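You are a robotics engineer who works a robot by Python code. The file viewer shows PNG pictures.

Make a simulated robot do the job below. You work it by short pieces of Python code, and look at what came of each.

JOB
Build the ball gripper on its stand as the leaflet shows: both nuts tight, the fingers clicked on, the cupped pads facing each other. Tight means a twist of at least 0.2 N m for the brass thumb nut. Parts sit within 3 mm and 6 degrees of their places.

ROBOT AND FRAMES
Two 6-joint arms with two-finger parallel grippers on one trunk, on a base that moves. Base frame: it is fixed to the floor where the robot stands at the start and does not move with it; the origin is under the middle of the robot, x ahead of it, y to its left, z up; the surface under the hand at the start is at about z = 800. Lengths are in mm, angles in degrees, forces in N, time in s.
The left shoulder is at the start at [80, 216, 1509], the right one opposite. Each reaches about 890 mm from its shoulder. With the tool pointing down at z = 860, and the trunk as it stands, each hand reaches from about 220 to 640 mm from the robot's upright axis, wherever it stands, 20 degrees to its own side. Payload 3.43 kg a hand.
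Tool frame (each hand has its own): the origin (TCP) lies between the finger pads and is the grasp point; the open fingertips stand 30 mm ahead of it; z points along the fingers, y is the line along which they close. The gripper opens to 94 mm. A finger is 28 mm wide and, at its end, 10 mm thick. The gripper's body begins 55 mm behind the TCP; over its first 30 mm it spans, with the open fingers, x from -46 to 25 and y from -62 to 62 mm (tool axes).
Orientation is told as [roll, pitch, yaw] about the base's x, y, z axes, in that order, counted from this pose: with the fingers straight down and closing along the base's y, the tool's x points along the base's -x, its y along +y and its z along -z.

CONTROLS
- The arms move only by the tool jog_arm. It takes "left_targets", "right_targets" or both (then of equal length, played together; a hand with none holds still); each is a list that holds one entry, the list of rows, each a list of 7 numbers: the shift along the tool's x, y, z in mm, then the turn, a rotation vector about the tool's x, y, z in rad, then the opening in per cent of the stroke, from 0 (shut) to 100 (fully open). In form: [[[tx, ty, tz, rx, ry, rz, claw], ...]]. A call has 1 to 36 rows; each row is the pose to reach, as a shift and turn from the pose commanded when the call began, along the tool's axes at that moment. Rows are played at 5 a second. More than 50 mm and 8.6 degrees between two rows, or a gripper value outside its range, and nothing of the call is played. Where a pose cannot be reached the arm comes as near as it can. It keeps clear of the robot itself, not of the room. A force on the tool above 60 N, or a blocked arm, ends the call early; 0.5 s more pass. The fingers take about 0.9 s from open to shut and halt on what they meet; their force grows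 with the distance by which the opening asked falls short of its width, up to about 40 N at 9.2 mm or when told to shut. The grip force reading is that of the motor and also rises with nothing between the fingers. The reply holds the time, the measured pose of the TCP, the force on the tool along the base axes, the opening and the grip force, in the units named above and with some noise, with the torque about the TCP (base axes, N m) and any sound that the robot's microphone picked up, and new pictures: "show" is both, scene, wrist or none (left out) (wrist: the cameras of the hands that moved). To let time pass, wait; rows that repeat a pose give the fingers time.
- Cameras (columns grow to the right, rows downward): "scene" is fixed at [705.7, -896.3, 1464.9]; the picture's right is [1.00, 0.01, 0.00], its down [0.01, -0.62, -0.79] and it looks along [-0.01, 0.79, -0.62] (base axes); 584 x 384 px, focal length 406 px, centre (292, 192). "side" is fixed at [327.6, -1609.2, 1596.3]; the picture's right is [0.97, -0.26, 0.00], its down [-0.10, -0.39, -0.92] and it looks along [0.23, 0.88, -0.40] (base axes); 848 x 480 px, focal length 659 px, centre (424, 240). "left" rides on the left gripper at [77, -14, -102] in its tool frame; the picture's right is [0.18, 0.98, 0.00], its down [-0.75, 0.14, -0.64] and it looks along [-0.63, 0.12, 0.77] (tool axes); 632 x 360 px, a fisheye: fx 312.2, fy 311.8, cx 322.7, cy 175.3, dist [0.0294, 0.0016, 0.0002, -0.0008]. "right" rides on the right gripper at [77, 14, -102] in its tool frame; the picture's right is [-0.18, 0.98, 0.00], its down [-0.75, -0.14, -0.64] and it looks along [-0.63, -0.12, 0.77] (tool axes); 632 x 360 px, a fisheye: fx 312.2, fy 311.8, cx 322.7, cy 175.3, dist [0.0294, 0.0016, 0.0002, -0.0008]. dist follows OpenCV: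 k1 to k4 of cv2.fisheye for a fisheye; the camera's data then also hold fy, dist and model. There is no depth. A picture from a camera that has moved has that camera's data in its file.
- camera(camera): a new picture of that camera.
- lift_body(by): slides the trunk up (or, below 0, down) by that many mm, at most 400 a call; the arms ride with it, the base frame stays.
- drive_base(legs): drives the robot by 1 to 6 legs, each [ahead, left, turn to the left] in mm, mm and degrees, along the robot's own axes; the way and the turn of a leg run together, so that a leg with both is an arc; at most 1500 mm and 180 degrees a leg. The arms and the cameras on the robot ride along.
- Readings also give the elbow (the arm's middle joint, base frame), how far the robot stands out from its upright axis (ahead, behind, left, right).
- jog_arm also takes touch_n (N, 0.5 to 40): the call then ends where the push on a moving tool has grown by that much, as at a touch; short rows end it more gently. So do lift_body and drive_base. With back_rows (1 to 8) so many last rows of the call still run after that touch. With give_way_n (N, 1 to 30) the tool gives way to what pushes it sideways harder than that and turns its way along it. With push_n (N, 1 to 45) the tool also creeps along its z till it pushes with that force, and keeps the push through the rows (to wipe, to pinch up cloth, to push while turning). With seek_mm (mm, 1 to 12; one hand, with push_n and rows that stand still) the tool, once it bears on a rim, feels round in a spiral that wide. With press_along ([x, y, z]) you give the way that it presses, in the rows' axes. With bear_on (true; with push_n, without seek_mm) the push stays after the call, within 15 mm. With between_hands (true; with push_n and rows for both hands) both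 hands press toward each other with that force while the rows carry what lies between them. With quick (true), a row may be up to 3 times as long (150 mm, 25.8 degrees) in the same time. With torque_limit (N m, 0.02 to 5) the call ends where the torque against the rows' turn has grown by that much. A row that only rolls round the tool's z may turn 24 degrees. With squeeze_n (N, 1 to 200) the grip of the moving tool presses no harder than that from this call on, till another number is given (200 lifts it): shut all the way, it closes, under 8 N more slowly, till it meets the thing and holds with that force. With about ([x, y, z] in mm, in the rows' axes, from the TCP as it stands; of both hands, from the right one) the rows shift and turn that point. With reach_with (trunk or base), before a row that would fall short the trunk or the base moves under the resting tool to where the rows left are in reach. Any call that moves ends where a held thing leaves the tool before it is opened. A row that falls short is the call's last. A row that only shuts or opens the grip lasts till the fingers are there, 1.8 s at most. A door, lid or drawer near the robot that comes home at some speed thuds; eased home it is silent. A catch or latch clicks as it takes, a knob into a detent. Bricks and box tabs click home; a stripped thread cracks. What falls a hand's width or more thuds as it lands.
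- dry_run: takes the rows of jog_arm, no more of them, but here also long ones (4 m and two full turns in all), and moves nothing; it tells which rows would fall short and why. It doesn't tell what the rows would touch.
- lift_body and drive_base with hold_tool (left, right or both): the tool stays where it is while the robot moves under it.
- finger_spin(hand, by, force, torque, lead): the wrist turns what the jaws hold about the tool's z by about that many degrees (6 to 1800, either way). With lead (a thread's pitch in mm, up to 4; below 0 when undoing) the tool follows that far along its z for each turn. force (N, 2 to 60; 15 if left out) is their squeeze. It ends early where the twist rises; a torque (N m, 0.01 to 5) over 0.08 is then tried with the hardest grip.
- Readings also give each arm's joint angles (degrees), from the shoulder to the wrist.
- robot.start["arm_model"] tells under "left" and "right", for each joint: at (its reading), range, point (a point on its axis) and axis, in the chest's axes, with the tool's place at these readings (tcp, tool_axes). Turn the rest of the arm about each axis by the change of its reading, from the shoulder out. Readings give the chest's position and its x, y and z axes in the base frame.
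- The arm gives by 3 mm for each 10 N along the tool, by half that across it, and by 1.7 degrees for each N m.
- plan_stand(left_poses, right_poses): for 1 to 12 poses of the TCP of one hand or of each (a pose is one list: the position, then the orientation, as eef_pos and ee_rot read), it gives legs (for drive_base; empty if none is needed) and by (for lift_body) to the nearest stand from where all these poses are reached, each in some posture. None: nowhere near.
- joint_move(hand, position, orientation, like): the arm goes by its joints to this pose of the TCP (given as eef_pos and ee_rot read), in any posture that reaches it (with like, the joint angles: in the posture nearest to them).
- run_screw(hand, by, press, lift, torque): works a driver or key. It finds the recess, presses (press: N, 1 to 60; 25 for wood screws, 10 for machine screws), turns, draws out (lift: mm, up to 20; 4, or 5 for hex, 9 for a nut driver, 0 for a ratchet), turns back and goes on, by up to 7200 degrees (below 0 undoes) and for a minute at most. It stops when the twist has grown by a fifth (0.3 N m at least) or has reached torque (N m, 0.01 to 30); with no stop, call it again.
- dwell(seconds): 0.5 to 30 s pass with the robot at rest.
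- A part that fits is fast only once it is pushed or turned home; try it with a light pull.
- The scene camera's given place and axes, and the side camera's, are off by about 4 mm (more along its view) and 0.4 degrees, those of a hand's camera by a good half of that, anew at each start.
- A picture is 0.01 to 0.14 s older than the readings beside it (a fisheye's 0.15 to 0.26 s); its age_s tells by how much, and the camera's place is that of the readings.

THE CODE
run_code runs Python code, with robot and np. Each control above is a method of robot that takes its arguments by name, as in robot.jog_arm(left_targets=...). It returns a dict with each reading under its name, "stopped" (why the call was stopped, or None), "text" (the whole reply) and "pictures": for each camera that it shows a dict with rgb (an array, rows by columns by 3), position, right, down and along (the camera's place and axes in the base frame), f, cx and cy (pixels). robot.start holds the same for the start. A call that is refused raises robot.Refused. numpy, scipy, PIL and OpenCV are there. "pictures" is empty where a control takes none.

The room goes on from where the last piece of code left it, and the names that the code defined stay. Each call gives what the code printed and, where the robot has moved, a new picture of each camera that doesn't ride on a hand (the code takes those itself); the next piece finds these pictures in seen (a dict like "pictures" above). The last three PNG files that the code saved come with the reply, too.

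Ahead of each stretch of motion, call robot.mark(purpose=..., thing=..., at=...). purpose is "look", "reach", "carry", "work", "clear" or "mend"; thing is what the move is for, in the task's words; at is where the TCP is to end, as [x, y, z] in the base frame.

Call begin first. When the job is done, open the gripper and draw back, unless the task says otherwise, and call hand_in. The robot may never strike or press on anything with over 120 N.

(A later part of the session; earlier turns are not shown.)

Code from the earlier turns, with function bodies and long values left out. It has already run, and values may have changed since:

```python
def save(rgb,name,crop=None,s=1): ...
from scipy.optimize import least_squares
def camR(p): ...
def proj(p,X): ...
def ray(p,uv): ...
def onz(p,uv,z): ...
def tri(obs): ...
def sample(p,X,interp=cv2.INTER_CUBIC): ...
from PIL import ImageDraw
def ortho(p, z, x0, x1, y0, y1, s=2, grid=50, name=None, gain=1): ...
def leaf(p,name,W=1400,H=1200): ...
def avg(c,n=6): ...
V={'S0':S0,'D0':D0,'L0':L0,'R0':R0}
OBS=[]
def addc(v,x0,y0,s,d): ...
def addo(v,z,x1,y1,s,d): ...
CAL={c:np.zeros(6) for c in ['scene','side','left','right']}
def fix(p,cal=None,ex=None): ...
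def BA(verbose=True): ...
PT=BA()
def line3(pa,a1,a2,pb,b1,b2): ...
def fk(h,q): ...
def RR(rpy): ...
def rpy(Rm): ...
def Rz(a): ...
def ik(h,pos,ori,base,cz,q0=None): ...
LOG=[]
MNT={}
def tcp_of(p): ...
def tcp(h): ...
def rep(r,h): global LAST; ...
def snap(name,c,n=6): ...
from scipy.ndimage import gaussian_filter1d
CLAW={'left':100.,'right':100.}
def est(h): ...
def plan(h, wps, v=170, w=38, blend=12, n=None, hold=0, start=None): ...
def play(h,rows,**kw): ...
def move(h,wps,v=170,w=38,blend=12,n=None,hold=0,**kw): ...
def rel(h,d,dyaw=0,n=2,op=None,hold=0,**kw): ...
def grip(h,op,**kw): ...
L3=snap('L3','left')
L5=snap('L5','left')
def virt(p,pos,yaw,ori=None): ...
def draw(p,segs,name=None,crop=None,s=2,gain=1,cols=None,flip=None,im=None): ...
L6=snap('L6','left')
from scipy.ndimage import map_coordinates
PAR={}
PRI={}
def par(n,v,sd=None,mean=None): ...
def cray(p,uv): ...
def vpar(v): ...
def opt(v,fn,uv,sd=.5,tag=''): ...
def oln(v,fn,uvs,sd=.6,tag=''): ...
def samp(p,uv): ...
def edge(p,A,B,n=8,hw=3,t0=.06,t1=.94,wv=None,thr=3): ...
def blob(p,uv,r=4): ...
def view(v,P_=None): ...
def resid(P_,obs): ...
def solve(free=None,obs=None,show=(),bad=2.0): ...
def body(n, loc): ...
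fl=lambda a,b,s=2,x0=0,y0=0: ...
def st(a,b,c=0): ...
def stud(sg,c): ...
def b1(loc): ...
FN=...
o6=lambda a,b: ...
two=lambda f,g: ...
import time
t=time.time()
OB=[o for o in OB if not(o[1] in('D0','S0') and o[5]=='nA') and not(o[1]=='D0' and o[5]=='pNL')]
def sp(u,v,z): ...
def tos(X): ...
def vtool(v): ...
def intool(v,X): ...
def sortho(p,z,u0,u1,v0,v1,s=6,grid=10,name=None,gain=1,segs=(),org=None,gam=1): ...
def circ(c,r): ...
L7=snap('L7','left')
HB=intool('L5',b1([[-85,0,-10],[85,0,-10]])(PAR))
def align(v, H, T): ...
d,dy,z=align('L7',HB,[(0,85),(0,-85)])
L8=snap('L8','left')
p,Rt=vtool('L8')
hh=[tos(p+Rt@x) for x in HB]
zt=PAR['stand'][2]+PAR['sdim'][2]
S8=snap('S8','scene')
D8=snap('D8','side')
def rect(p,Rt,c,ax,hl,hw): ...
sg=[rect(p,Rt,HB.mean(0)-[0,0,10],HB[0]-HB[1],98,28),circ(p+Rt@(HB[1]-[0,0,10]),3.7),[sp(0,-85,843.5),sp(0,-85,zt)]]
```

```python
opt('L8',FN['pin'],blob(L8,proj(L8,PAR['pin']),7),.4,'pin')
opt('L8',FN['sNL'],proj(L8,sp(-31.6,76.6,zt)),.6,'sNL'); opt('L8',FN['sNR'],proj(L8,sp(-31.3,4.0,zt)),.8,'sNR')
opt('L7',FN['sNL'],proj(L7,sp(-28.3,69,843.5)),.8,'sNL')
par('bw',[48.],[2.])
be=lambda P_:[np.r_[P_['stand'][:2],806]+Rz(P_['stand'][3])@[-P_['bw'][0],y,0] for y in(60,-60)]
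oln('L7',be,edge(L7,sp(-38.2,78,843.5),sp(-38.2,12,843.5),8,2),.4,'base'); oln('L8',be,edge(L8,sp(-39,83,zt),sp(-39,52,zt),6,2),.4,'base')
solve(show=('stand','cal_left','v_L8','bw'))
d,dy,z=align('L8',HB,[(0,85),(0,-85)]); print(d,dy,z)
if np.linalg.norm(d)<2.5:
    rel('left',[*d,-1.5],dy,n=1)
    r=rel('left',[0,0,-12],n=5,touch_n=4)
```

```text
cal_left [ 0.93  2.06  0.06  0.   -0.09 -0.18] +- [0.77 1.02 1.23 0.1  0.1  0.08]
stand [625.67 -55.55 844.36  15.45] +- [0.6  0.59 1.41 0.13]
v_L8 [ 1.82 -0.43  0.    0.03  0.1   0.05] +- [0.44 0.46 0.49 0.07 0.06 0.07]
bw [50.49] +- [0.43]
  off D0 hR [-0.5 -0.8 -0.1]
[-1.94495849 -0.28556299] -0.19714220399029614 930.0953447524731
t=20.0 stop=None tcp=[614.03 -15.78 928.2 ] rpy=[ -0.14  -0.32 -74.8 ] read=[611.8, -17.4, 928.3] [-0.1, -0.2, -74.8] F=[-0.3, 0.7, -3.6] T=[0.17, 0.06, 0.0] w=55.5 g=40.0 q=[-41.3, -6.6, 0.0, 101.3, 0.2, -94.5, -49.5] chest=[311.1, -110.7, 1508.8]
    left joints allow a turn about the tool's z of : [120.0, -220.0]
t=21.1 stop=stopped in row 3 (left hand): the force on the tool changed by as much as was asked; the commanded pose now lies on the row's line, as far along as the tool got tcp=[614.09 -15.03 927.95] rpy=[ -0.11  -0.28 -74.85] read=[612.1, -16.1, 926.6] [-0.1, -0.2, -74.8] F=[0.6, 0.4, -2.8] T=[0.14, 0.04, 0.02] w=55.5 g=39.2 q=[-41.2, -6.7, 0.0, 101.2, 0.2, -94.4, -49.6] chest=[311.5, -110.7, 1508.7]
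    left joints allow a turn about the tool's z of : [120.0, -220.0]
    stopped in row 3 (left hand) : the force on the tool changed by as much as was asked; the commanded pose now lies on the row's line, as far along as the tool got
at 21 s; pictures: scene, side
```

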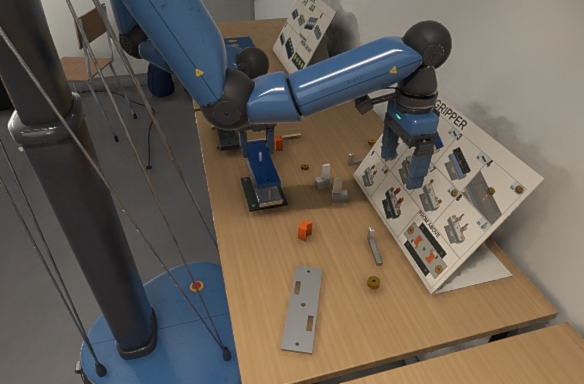

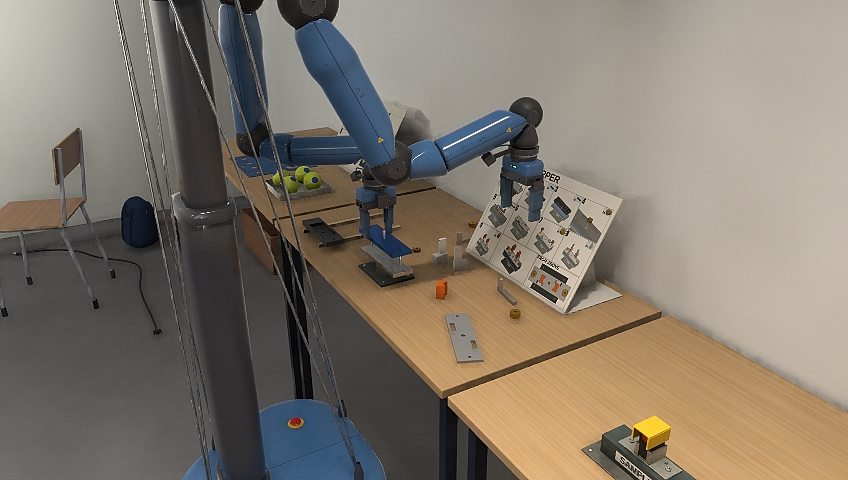

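```python
L9=snap('L9','left')
zt=PAR['stand'][2]+PAR['sdim'][2]
p,Rt=vtool('L9'); print([tos(p+Rt@x) for x in HB])
sortho(L9,zt,-45,35,40,110,14,5,'a.png',1.5,[circ(sp(0,85,zt),2.3),circ(p+Rt@HB[0],3.7),[st(1,0)(PAR),st(1,1)(PAR),st(0,1)(PAR)]],gam=.7)
a=sortho(V['L7'],809,120,160,55,95,15,5,None,1.2,[circ(PAR['pin'],3.5)]); b=sortho(V['L8'],809,120,160,55,95,15,5,None,1.2,[circ(PAR['pin'],3.5)]); c=sortho(L9,809,120,160,55,95,15,5,None,1.2,[circ(PAR['pin'],3.5)])
save(np.hstack([a,b,c]),'b.png')
for h,a,b,p,Rt in LOG: print(h,(p-a).round(1),(rpy(Rt)-b).round(2),b[2])
```

```text
[array([ -0.5659024 ,  84.66390818, 891.88660942]), array([ -0.44674867, -85.33566453, 892.24865977])]
left [ 1.1 -0.4  0.6] [0.04 0.01 0.09] 15.9
right [-1.3 -0.1  0.4] [-0.09  0.18  0.07] 15.9
left [-0.6  1.3 -1.3] [0.01 0.11 0.18] 15.9
left [-0.4  0.1  0.4] [-0.08  0.04  0.01] 3.2
left [-0.4  0.3  0.5] [-0.    0.09 -0.1 ] 4.7
left [-0.1  1.1 -0.4] [ 0.   -0.06 -0.06] 4.2
left [-0.2  0.7 -1.6] [-0.1   0.03 -0.06] 4.3
left [-0.2  1.3  0.3] [ 0.07 -0.06 -0.02] 4.2
left [1.1 1.3 1.4] [-0.05  0.11 -0.18] -73.7
left [1.6 1.8 0.5] [-0.02  0.01  0.01] -74.8
left [ 0.5 -0.3  1.3] [-0.03  0.01  0.07] -74.8
left [ 2.2  1.6 -0.1] [-0.04 -0.12  0.  ] -74.8
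left [2.  1.1 1.4] [-0.01 -0.08 -0.05] -74.8
at 21 s; pictures: a.png, b.png
```

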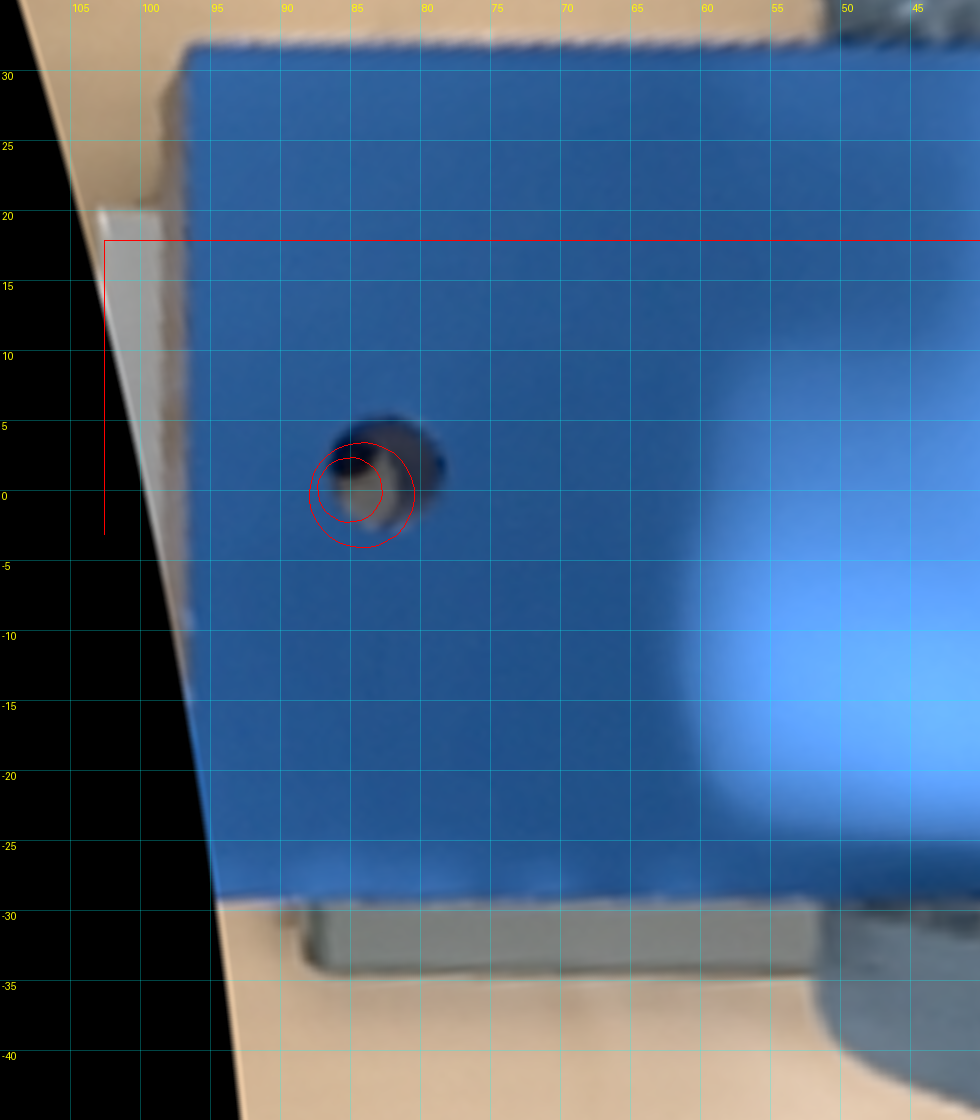

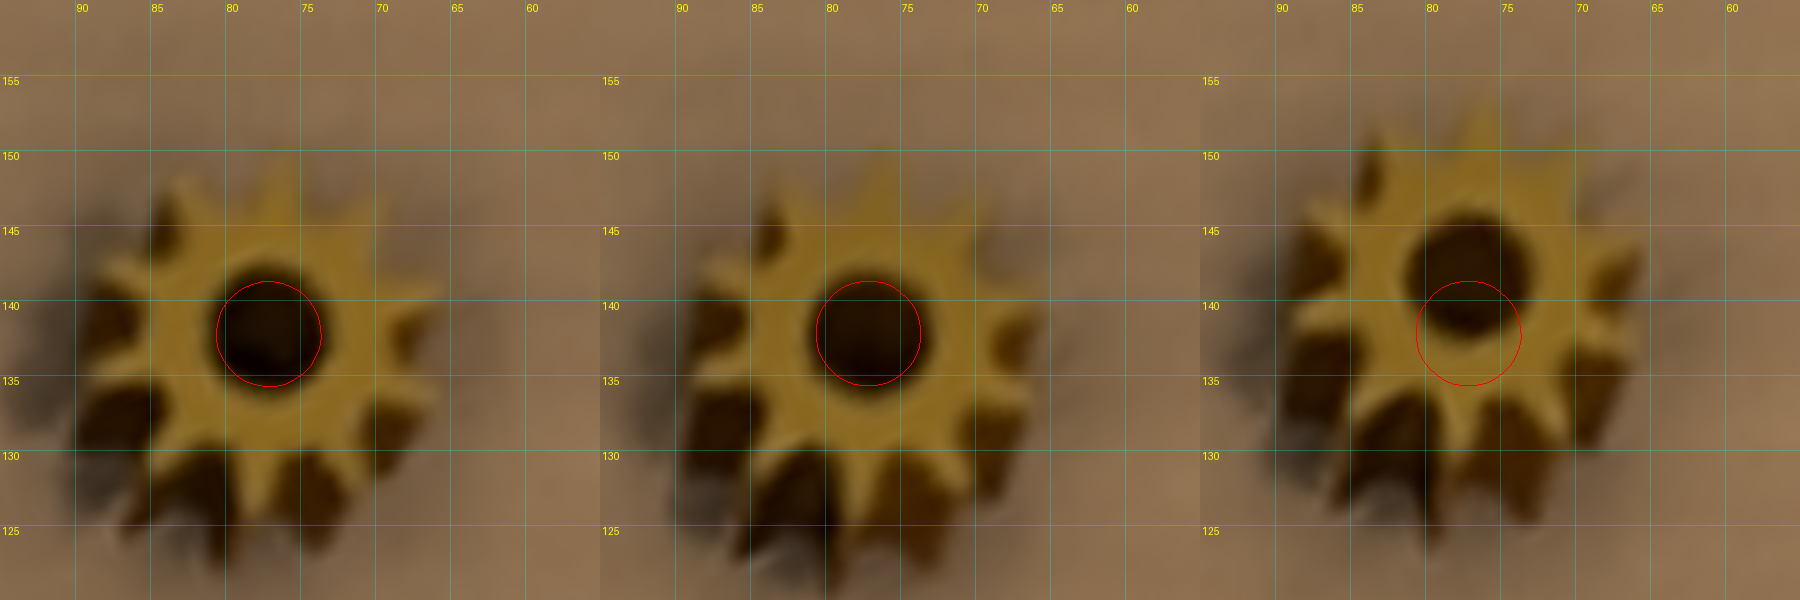

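```python
for h,sy in[('left',-1),('right',1)]: MNT[h]=(np.array([77,14.0*sy,-102.1]),MNT[h][1])
OB=[o for o in OB if o[1]!='L8' and not(o[1]=='L7' and o[5]=='sNL')]
for v in['L1','R1','L3','L6','L7']: PRI['v_'+v]=(np.zeros(6),np.array([1.3,1.3,1.3,.08,.25 if v=='L6' else .08,.25 if v=='L6' else .08]))
opt('L9',FN['pin'],blob(L9,proj(L9,sp(141.7,77.1,809)),7),.4,'pin')
opt('L9',st(1,1),proj(L9,sp(20.1,103,zt)),.6,'pFL')
oln('L9',be,edge(L9,sp(-34.7,85,zt),sp(-34.7,54,zt),6,2),.4,'base')
solve(show=('stand','sdim','cal_left','v_L9','v_L7','v_L6','bw','blue0'))
HB=intool('L5',b1([[-85,0,-10],[85,0,-10]])(PAR)); print(HB)
d,dy,z=align('L9',HB,[(0,85),(0,-85)]); print(d,dy,z)
zt=PAR['stand'][2]+PAR['sdim'][2];p,Rt=vtool('L9'); print([tos(p+Rt@x) for x in HB])
sortho(V['L9'],zt,-15,25,65,110,20,5,'a.png',1.5,[circ(sp(0,85,zt),2.3),circ(p+Rt@HB[0],3.7),circ(p+Rt@(HB[0]-[0,0,10]),3.7),[st(1,0)(PAR),st(1,1)(PAR),st(0,1)(PAR)]],gam=.7)
```

```text
cal_left [-0.49  1.72  1.33 -0.09 -0.06 -0.13] +- [0.86 1.09 1.33 0.11 0.11 0.09]
stand [626.61 -55.92 843.93  15.38] +- [0.74 0.72 1.41 0.13]
sdim [27.62 97.59 45.52] +- [0.13 0.33 0.6 ]
blue0 [887.39 275.14 810.45   3.57] +- [1.   0.9  1.64 0.19]
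v_L6 [ 0.64 -0.17  0.    0.01 -0.05 -0.04] +- [0.88 0.64 0.7  0.08 0.13 0.12]
v_L7 [ 0.27  0.97  0.39 -0.02  0.02  0.01] +- [0.62 0.63 0.73 0.08 0.07 0.08]
bw [49.99] +- [0.42]
v_L9 [-0.56 -0.24  0.29  0.01 -0.02 -0.03] +- [0.52 0.52 0.52 0.07 0.07 0.07]
  off D0 hR [-0.4 -0.8 -0.1]
[[  42.79660306   -0.45801897   36.05653473]
 [-127.19978033    0.53818289   36.54358599]]
[2.54119195 0.6804538 ] -0.11057685434769837 927.5625721816145
[array([ -2.71291385,  85.0171291 , 891.29871445]), array([ -2.38482659, -84.98221279, 891.63947094])]
at 21 s; pictures: a.png
```

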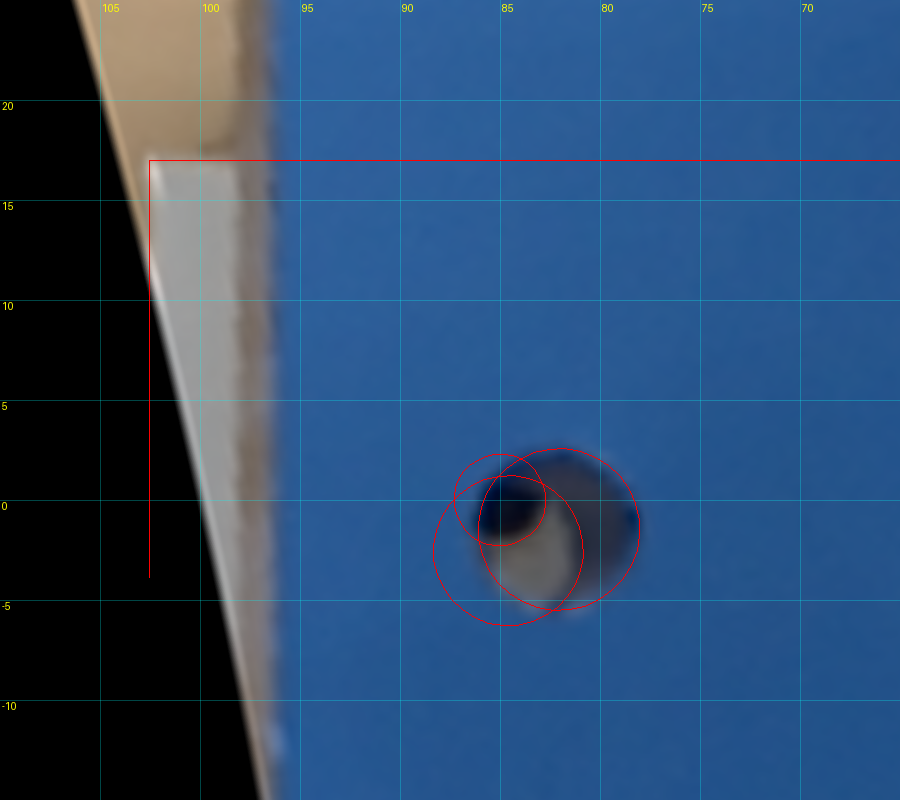

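```python
def path(h,ds,op=None,**kw):
    # ds: rows of world shifts [dx,dy,dz,dyaw] from the commanded pose
    p0,R0_=est(h); Rv=RR([0,0,rpy(R0_)[2]]) if np.abs(rpy(R0_)[:2]).max()<.12 else R0_; c=CLAW[h] if op is None else op/.94
    return play(h,[[*map(float,Rv.T@np.array(d[:3],float)),0.,0.,float(-np.radians(d[3])),float(d[4]/.94 if len(d)>4 else c)] for d in ds],**kw)
robot.mark(purpose='carry',thing='blue base plate',at=[615,-15,880])
r=path('left',[[*d,.8,dy],[*d,.3,dy]]+[[*d,-k,dy] for k in [1.5,3.5,6,9,13,18,23,28,33,38,42,45,47,48.5,50,51]],touch_n=5)
```

```text
t=23.6 stop=stopped in row 10 (left hand): the force on the tool changed by as much as was asked; the commanded pose now lies on the row's line, as far along as the tool got tcp=[614.94 -15.36 910.27] rpy=[ -0.03  -0.57 -75.03] read=[614.0, -15.6, 910.3] [-0.1, -0.6, -75.1] F=[0.8, 0.2, -3.6] T=[0.11, 0.05, 0.0] w=55.5 g=39.4 q=[-40.8, -6.6, 0.0, 98.1, 0.4, -91.1, -50.1] chest=[311.3, -111.1, 1507.9]
    left joints allow a turn about the tool's z of : [120.0, -220.0]
    stopped in row 10 (left hand) : the force on the tool changed by as much as was asked; the commanded pose now lies on the row's line, as far along as the tool got
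at 24 s; pictures: scene, side
```

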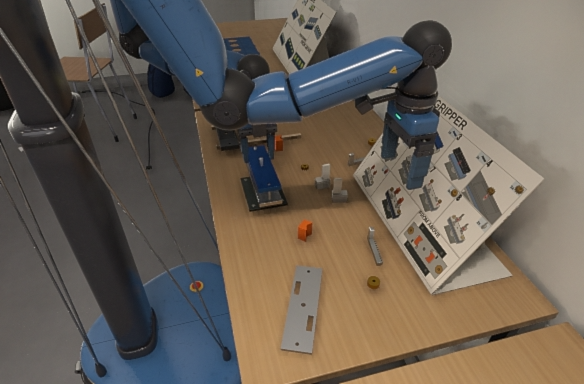

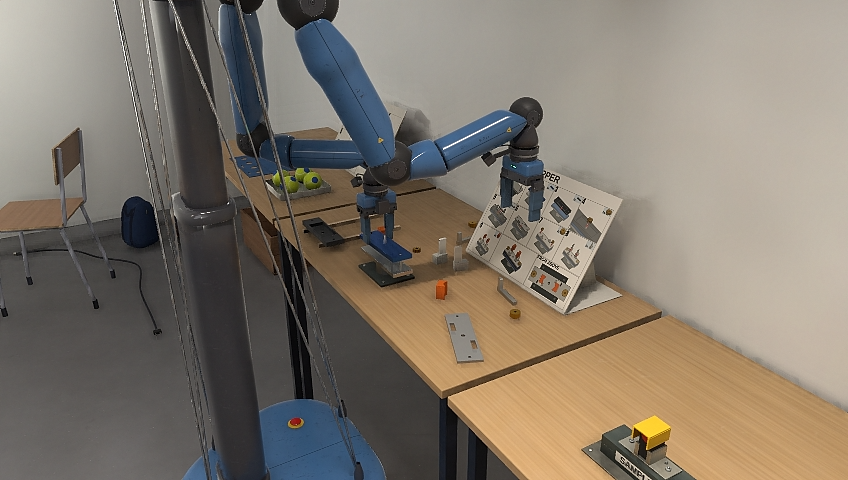

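```python
L10=snap('L10','left');S8=snap('S8','scene');D8=snap('D8','side')
p,Rt=vtool('L10'); print([tos(p+Rt@x) for x in HB])
sortho(L10,zt,-40,40,0,110,10,5,'a.png',1.3,[circ(sp(0,85,zt),2.3),circ(p+Rt@(HB[0]-[0,0,10]),3.7)],gam=.7)
a=draw(S8,[],None,(235,135,300,215),10); b=draw(D8,[],None,(350,215,430,295),10); save(np.hstack([a,b]),'b.png')
```

```text
[array([ -0.67168021,  84.63867635, 873.78496149]), array([ -0.88256171, -85.35691032, 874.99162693])]
at 24 s; pictures: a.png, b.png
```

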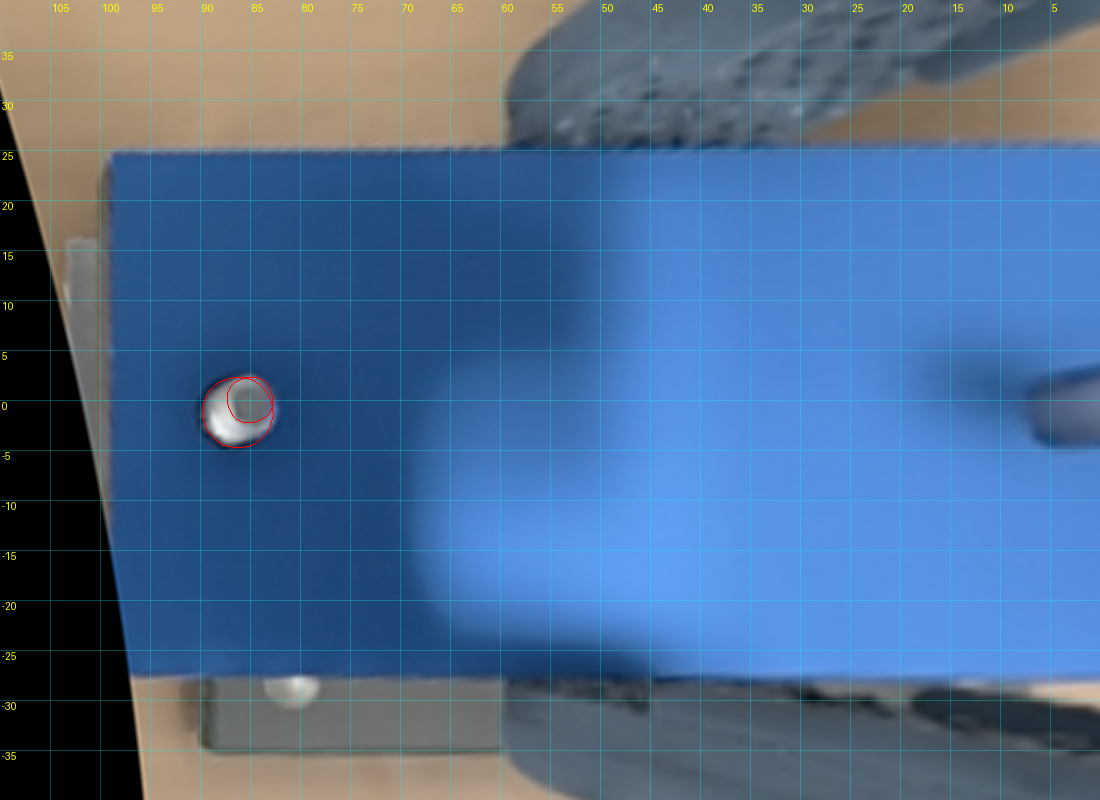

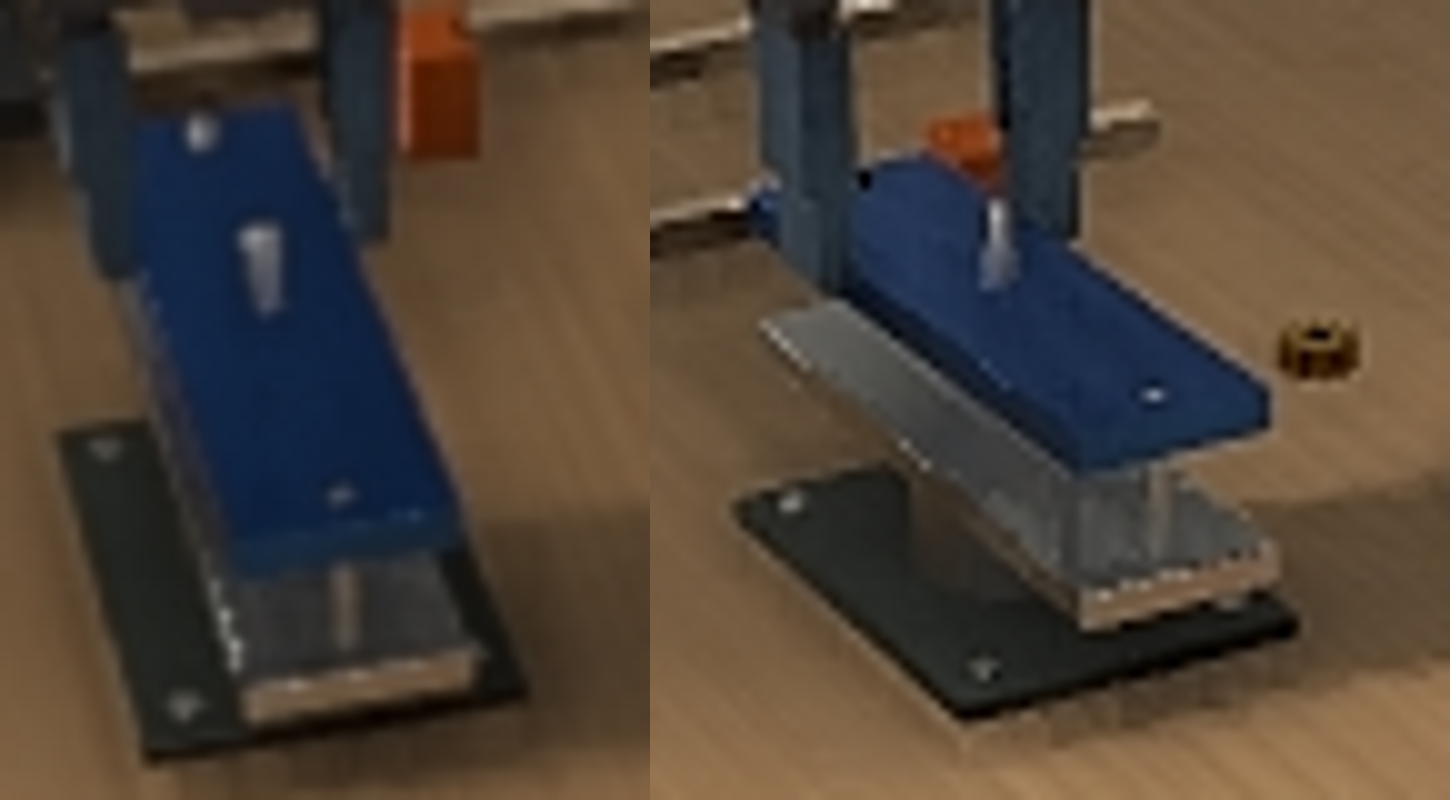

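```python
def pathr(h,ds,**kw):
    # rows: world shift (3), world rotvec in degrees (3) [,opening mm]
    p0,R0_=est(h)
    return play(h,[[*map(float,R0_.T@np.array(d[:3],float)),*map(float,R0_.T@np.radians(d[3:6])),float(d[6]/.94 if len(d)>6 else CLAW[h])] for d in ds],**kw)
U=Rz(PAR['stand'][3])[:,0]; W_=Rz(PAR['stand'][3])[:,1]
rv=1.4*U+0.4*W_+[0,0,.1]
r=pathr('left',[[*(0.4*U[:2]*min(1,k/8)),-k,*(rv*min(1,k/20))] for k in [3,8,13,18,23,26.5,29,31,32.5,34,35.5,37]],touch_n=8,about=[0,0,31])
```

```text
t=24.7 stop=stopped in row 3 (left hand): the force on the tool changed by as much as was asked; the commanded pose now lies on the row's line, as far along as the tool got tcp=[615.74 -14.66 906.71] rpy=[ -0.03  -0.16 -75.02] read=[615.1, -16.2, 907.4] [0.0, -0.1, -75.1] F=[1.9, 0.1, -4.2] T=[0.19, 0.0, 0.24] w=55.5 g=40.0 q=[-41.1, -6.2, 0.0, 97.1, 0.1, -90.8, -50.0] chest=[311.5, -111.1, 1507.9]
    left joints allow a turn about the tool's z of : [120.0, -220.0]
    stopped in row 3 (left hand) : the force on the tool changed by as much as was asked; the commanded pose now lies on the row's line, as far along as the tool got
at 25 s; pictures: scene, side
```

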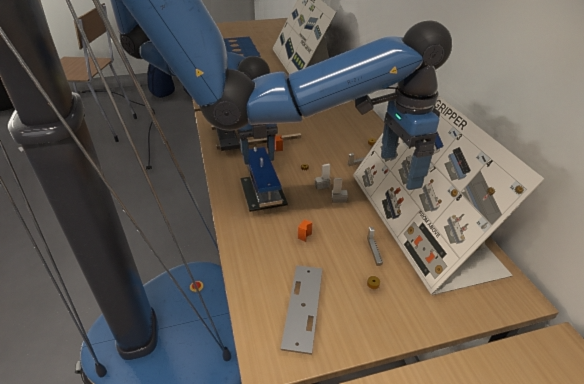

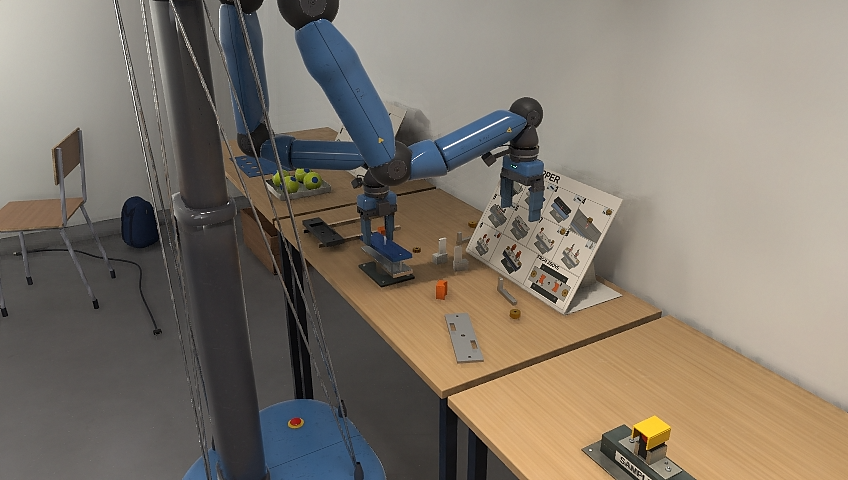

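```python
L11=snap('L11','left');S8=snap('S8','scene');D8=snap('D8','side')
p,Rt=vtool('L11'); print([tos(p+Rt@x) for x in HB])
sortho(L11,zt,-40,40,-20,110,10,5,'a.png',1.3,[circ(sp(0,85,zt),2.3),circ(p+Rt@(HB[0]-[0,0,10]),3.7)],gam=.7)
a=draw(S8,[],None,(235,135,300,215),10); b=draw(D8,[],None,(350,215,430,295),10); save(np.hstack([a,b]),'b.png')
def toolview(v):
    return virt(V[v],[0,0,0],0)   # camera in a frame with the TCP at the origin, z up, camera at -x
def held_plate(v,z0=-26,x0=-50,x1=52,hw=28,wv=None,hwp=4):
    q=toolview(v); E={sg:edge(q,[x0,sg*hw,z0],[x1,sg*hw,z0],30,hwp,wv=wv) for sg in(1,-1)}
    def f(x):
        out=[]
        for sg in E:
            A,B=[np.array([t,x[0]+t*np.radians(x[2])+sg*hw,x[1]+t*np.radians(x[3])])-q['position'] for t in(-50,50)]
            nn=np.cross(A,B); nn/=np.linalg.norm(nn); out+=[ray(q,u)@nn*312 for u in E[sg]]
        return out
    s=least_squares(f,[0,z0,0,0],loss='cauchy',f_scale=.3); print(v,'y,z,yaw,far-end-up',s.x.round(2),len(s.fun),np.median(np.abs(s.fun)).round(2)); return s.x
for v in['L5','L7','L9','L10','L11']: held_plate(v)
```

```text
[array([  0.28397143,  85.35878685, 870.53283725]), array([  0.08254332, -84.64109369, 870.52607359])]
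L5 y,z,yaw,far-end-up [ -0.23 -26.41   0.37   0.16] 60 0.18
L7 y,z,yaw,far-end-up [ -0.47 -26.16  -0.38   2.02] 57 0.35
L9 y,z,yaw,far-end-up [ -0.05 -27.61   0.52  -1.06] 58 0.3
L10 y,z,yaw,far-end-up [ -0.03 -27.89   0.52   0.27] 58 0.26
L11 y,z,yaw,far-end-up [ -0.05 -27.91   0.42   2.35] 57 0.29
at 25 s; pictures: a.png, b.png
```

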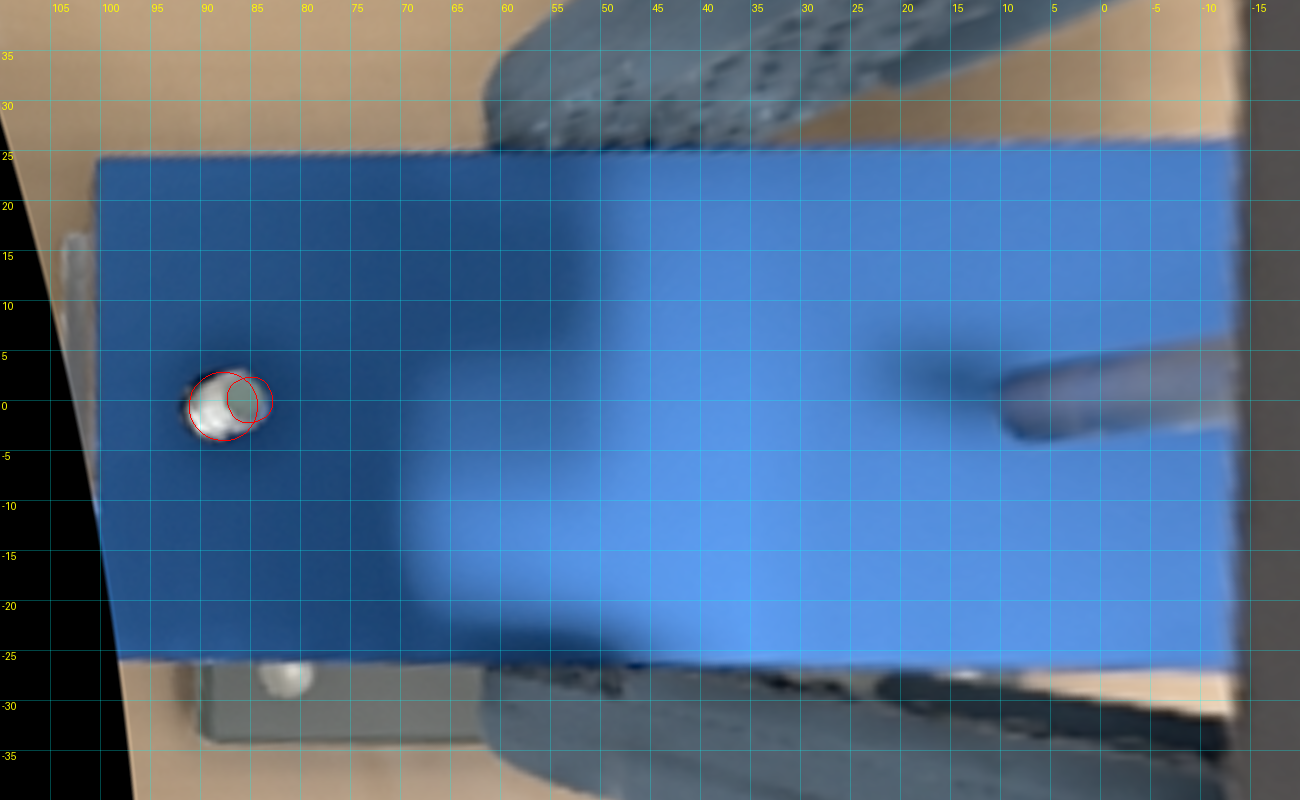

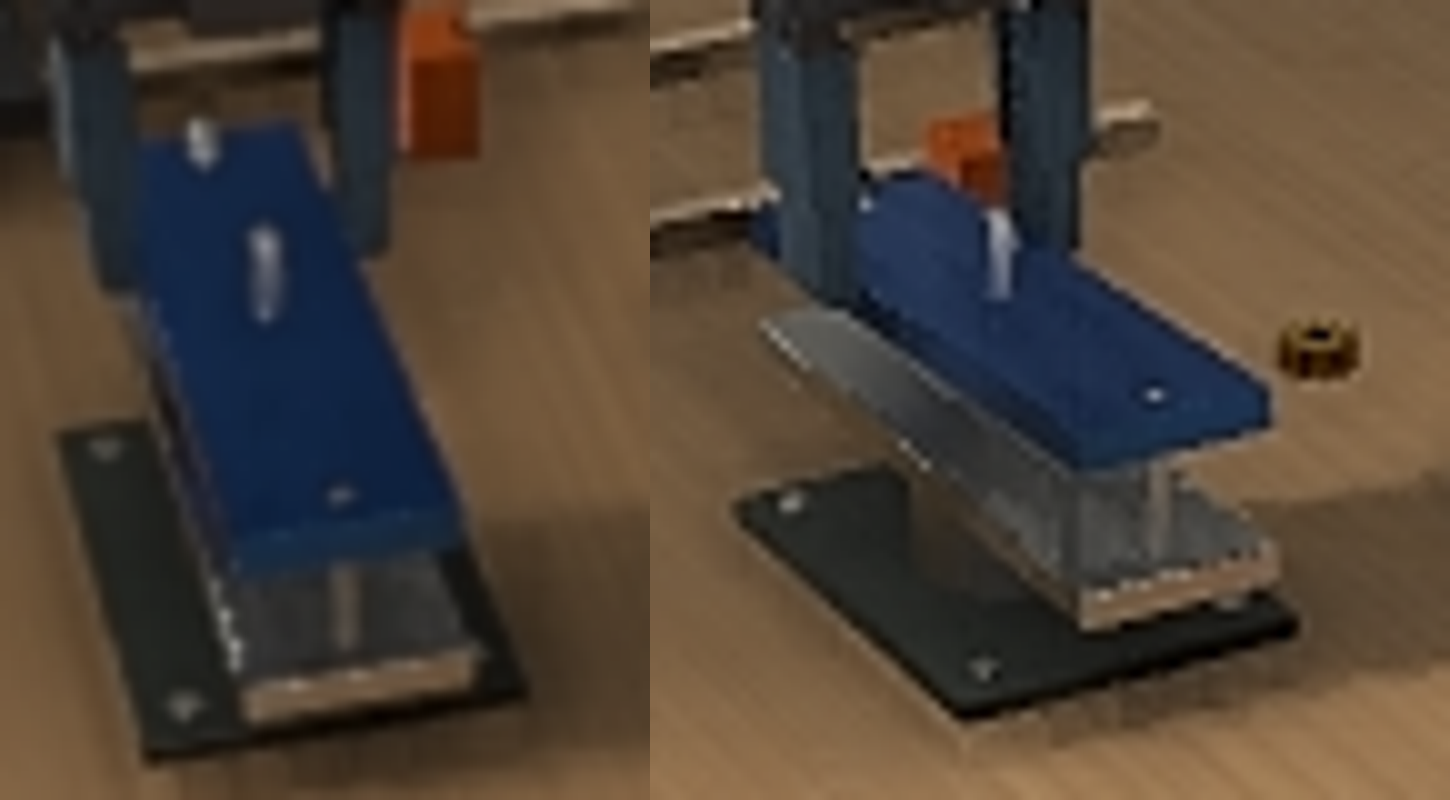

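```python
a=.5; sh=np.radians(a)*43*U[:2]+.1*U[:2]
rows=[[*sh,0.3,0,0,a],[*sh,0.3,0,0,a]]
for k,t in [(0,.7),(1,1.5),(3,2.2),(7,2.3),(12,2.3),(17,2.3),(21,2.3),(24,2.3),(26.5,2.3),(28.5,2.3),(30,2.3),(31.5,2.3),(33,2.3)]: rows.append([*sh,-k,*(t*U+[0,0,a])])
r=pathr('left',rows,touch_n=7,about=[0,0,32])
```

```text
t=27.9 stop=stopped in row 13 (left hand): the force on the tool changed by as much as was asked; the commanded pose now lies on the row's line, as far along as the tool got tcp=[614.78 -16.63 882.2 ] rpy=[  0.05   3.18 -74.79] read=[614.7, -16.7, 882.2] [0.2, 3.3, -74.6] F=[-1.1, -1.0, -2.8] T=[0.2, 0.01, 0.02] w=55.5 g=40.0 q=[-42.8, -4.3, 0.0, 90.6, -2.4, -88.3, -47.8] chest=[311.0, -111.2, 1507.9]
    left joints allow a turn about the tool's z of : [120.0, -220.0]
    stopped in row 13 (left hand) : the force on the tool changed by as much as was asked; the commanded pose now lies on the row's line, as far along as the tool got
at 28 s; pictures: scene, side
```

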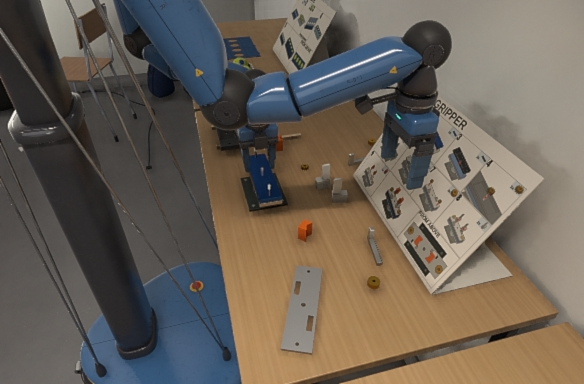

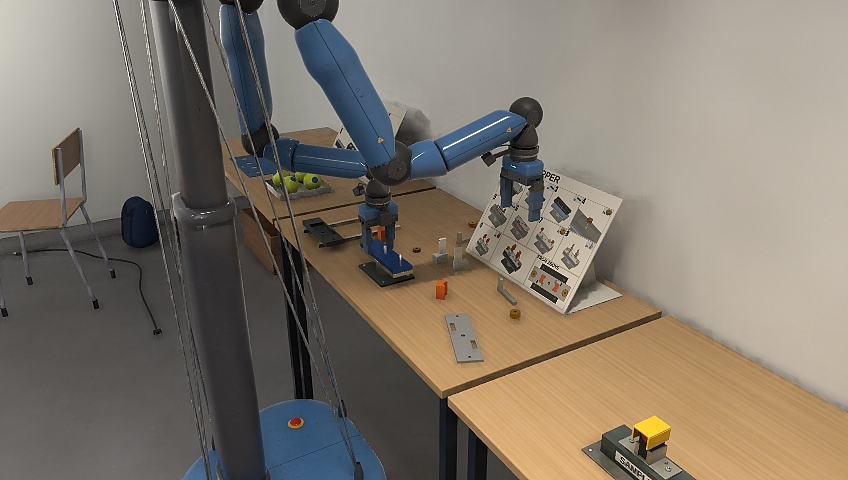

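```python
robot.mark(purpose='clear',thing='blue base plate',at=list(map(float,sp(-3,46,960))))
grip('left',70)
p,_=est('left')
move('left',[[p[0],p[1],905,-74.5,78,0,1.5],[*sp(-3,46,960),-74.5,80]],v=130,hold=2)
L12=snap('L12','left');S8=snap('S8','scene');D8=snap('D8','side')
sortho(L12,854,-55,55,-115,110,6.5,10,'a.png',1.1,[circ(sp(0,85,zt),2.3),circ(sp(0,85,854),3),circ(sp(0,-85,854),3),circ(sp(0,0,854),3)],gam=.8)
a=draw(S8,[],None,(235,135,300,215),10); b=draw(D8,[],None,(350,215,430,295),10); save(np.hstack([a,b]),'b.png')
draw(L12,[],'c.png',gain=1.3)
```

```text
t=28.7 stop=None tcp=[614.16 -17.45 882.89] rpy=[  0.03   2.7  -74.72] read=[614.3, -16.3, 882.7] [0.0, 2.6, -74.7] F=[0.7, -0.2, 0.4] T=[-0.02, 0.0, 0.01] w=69.6 g=0.1 q=[-42.6, -4.5, 0.0, 90.9, -2.0, -88.2, -48.0] chest=[311.3, -110.5, 1508.7]
    left_mean force : [0.03, -0.11, -0.15]
    right_mean force : [-0.03, -0.29, 0.0]
    left joints allow a turn about the tool's z of : [120.0, -220.0]
t=30.3 stop=None tcp=[612.47 -10.75 961.63] rpy=[ -0.16   0.1  -74.48] read=[612.2, -10.8, 960.7] [-0.2, -0.1, -74.4] F=[-0.2, -0.2, -0.1] T=[-0.05, -0.02, -0.03] w=79.6 g=0.0 q=[-40.5, -6.9, 0.0, 107.4, 0.0, -100.6, -49.9] chest=[311.4, -110.8, 1508.7]
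    left_mean force : [-0.11, -0.06, 0.24]
    right_mean force : [-0.29, -0.05, 0.35]
    left joints allow a turn about the tool's z of : [120.0, -220.0]
at 30 s; pictures: scene, side, a.png, b.png, c.png
```

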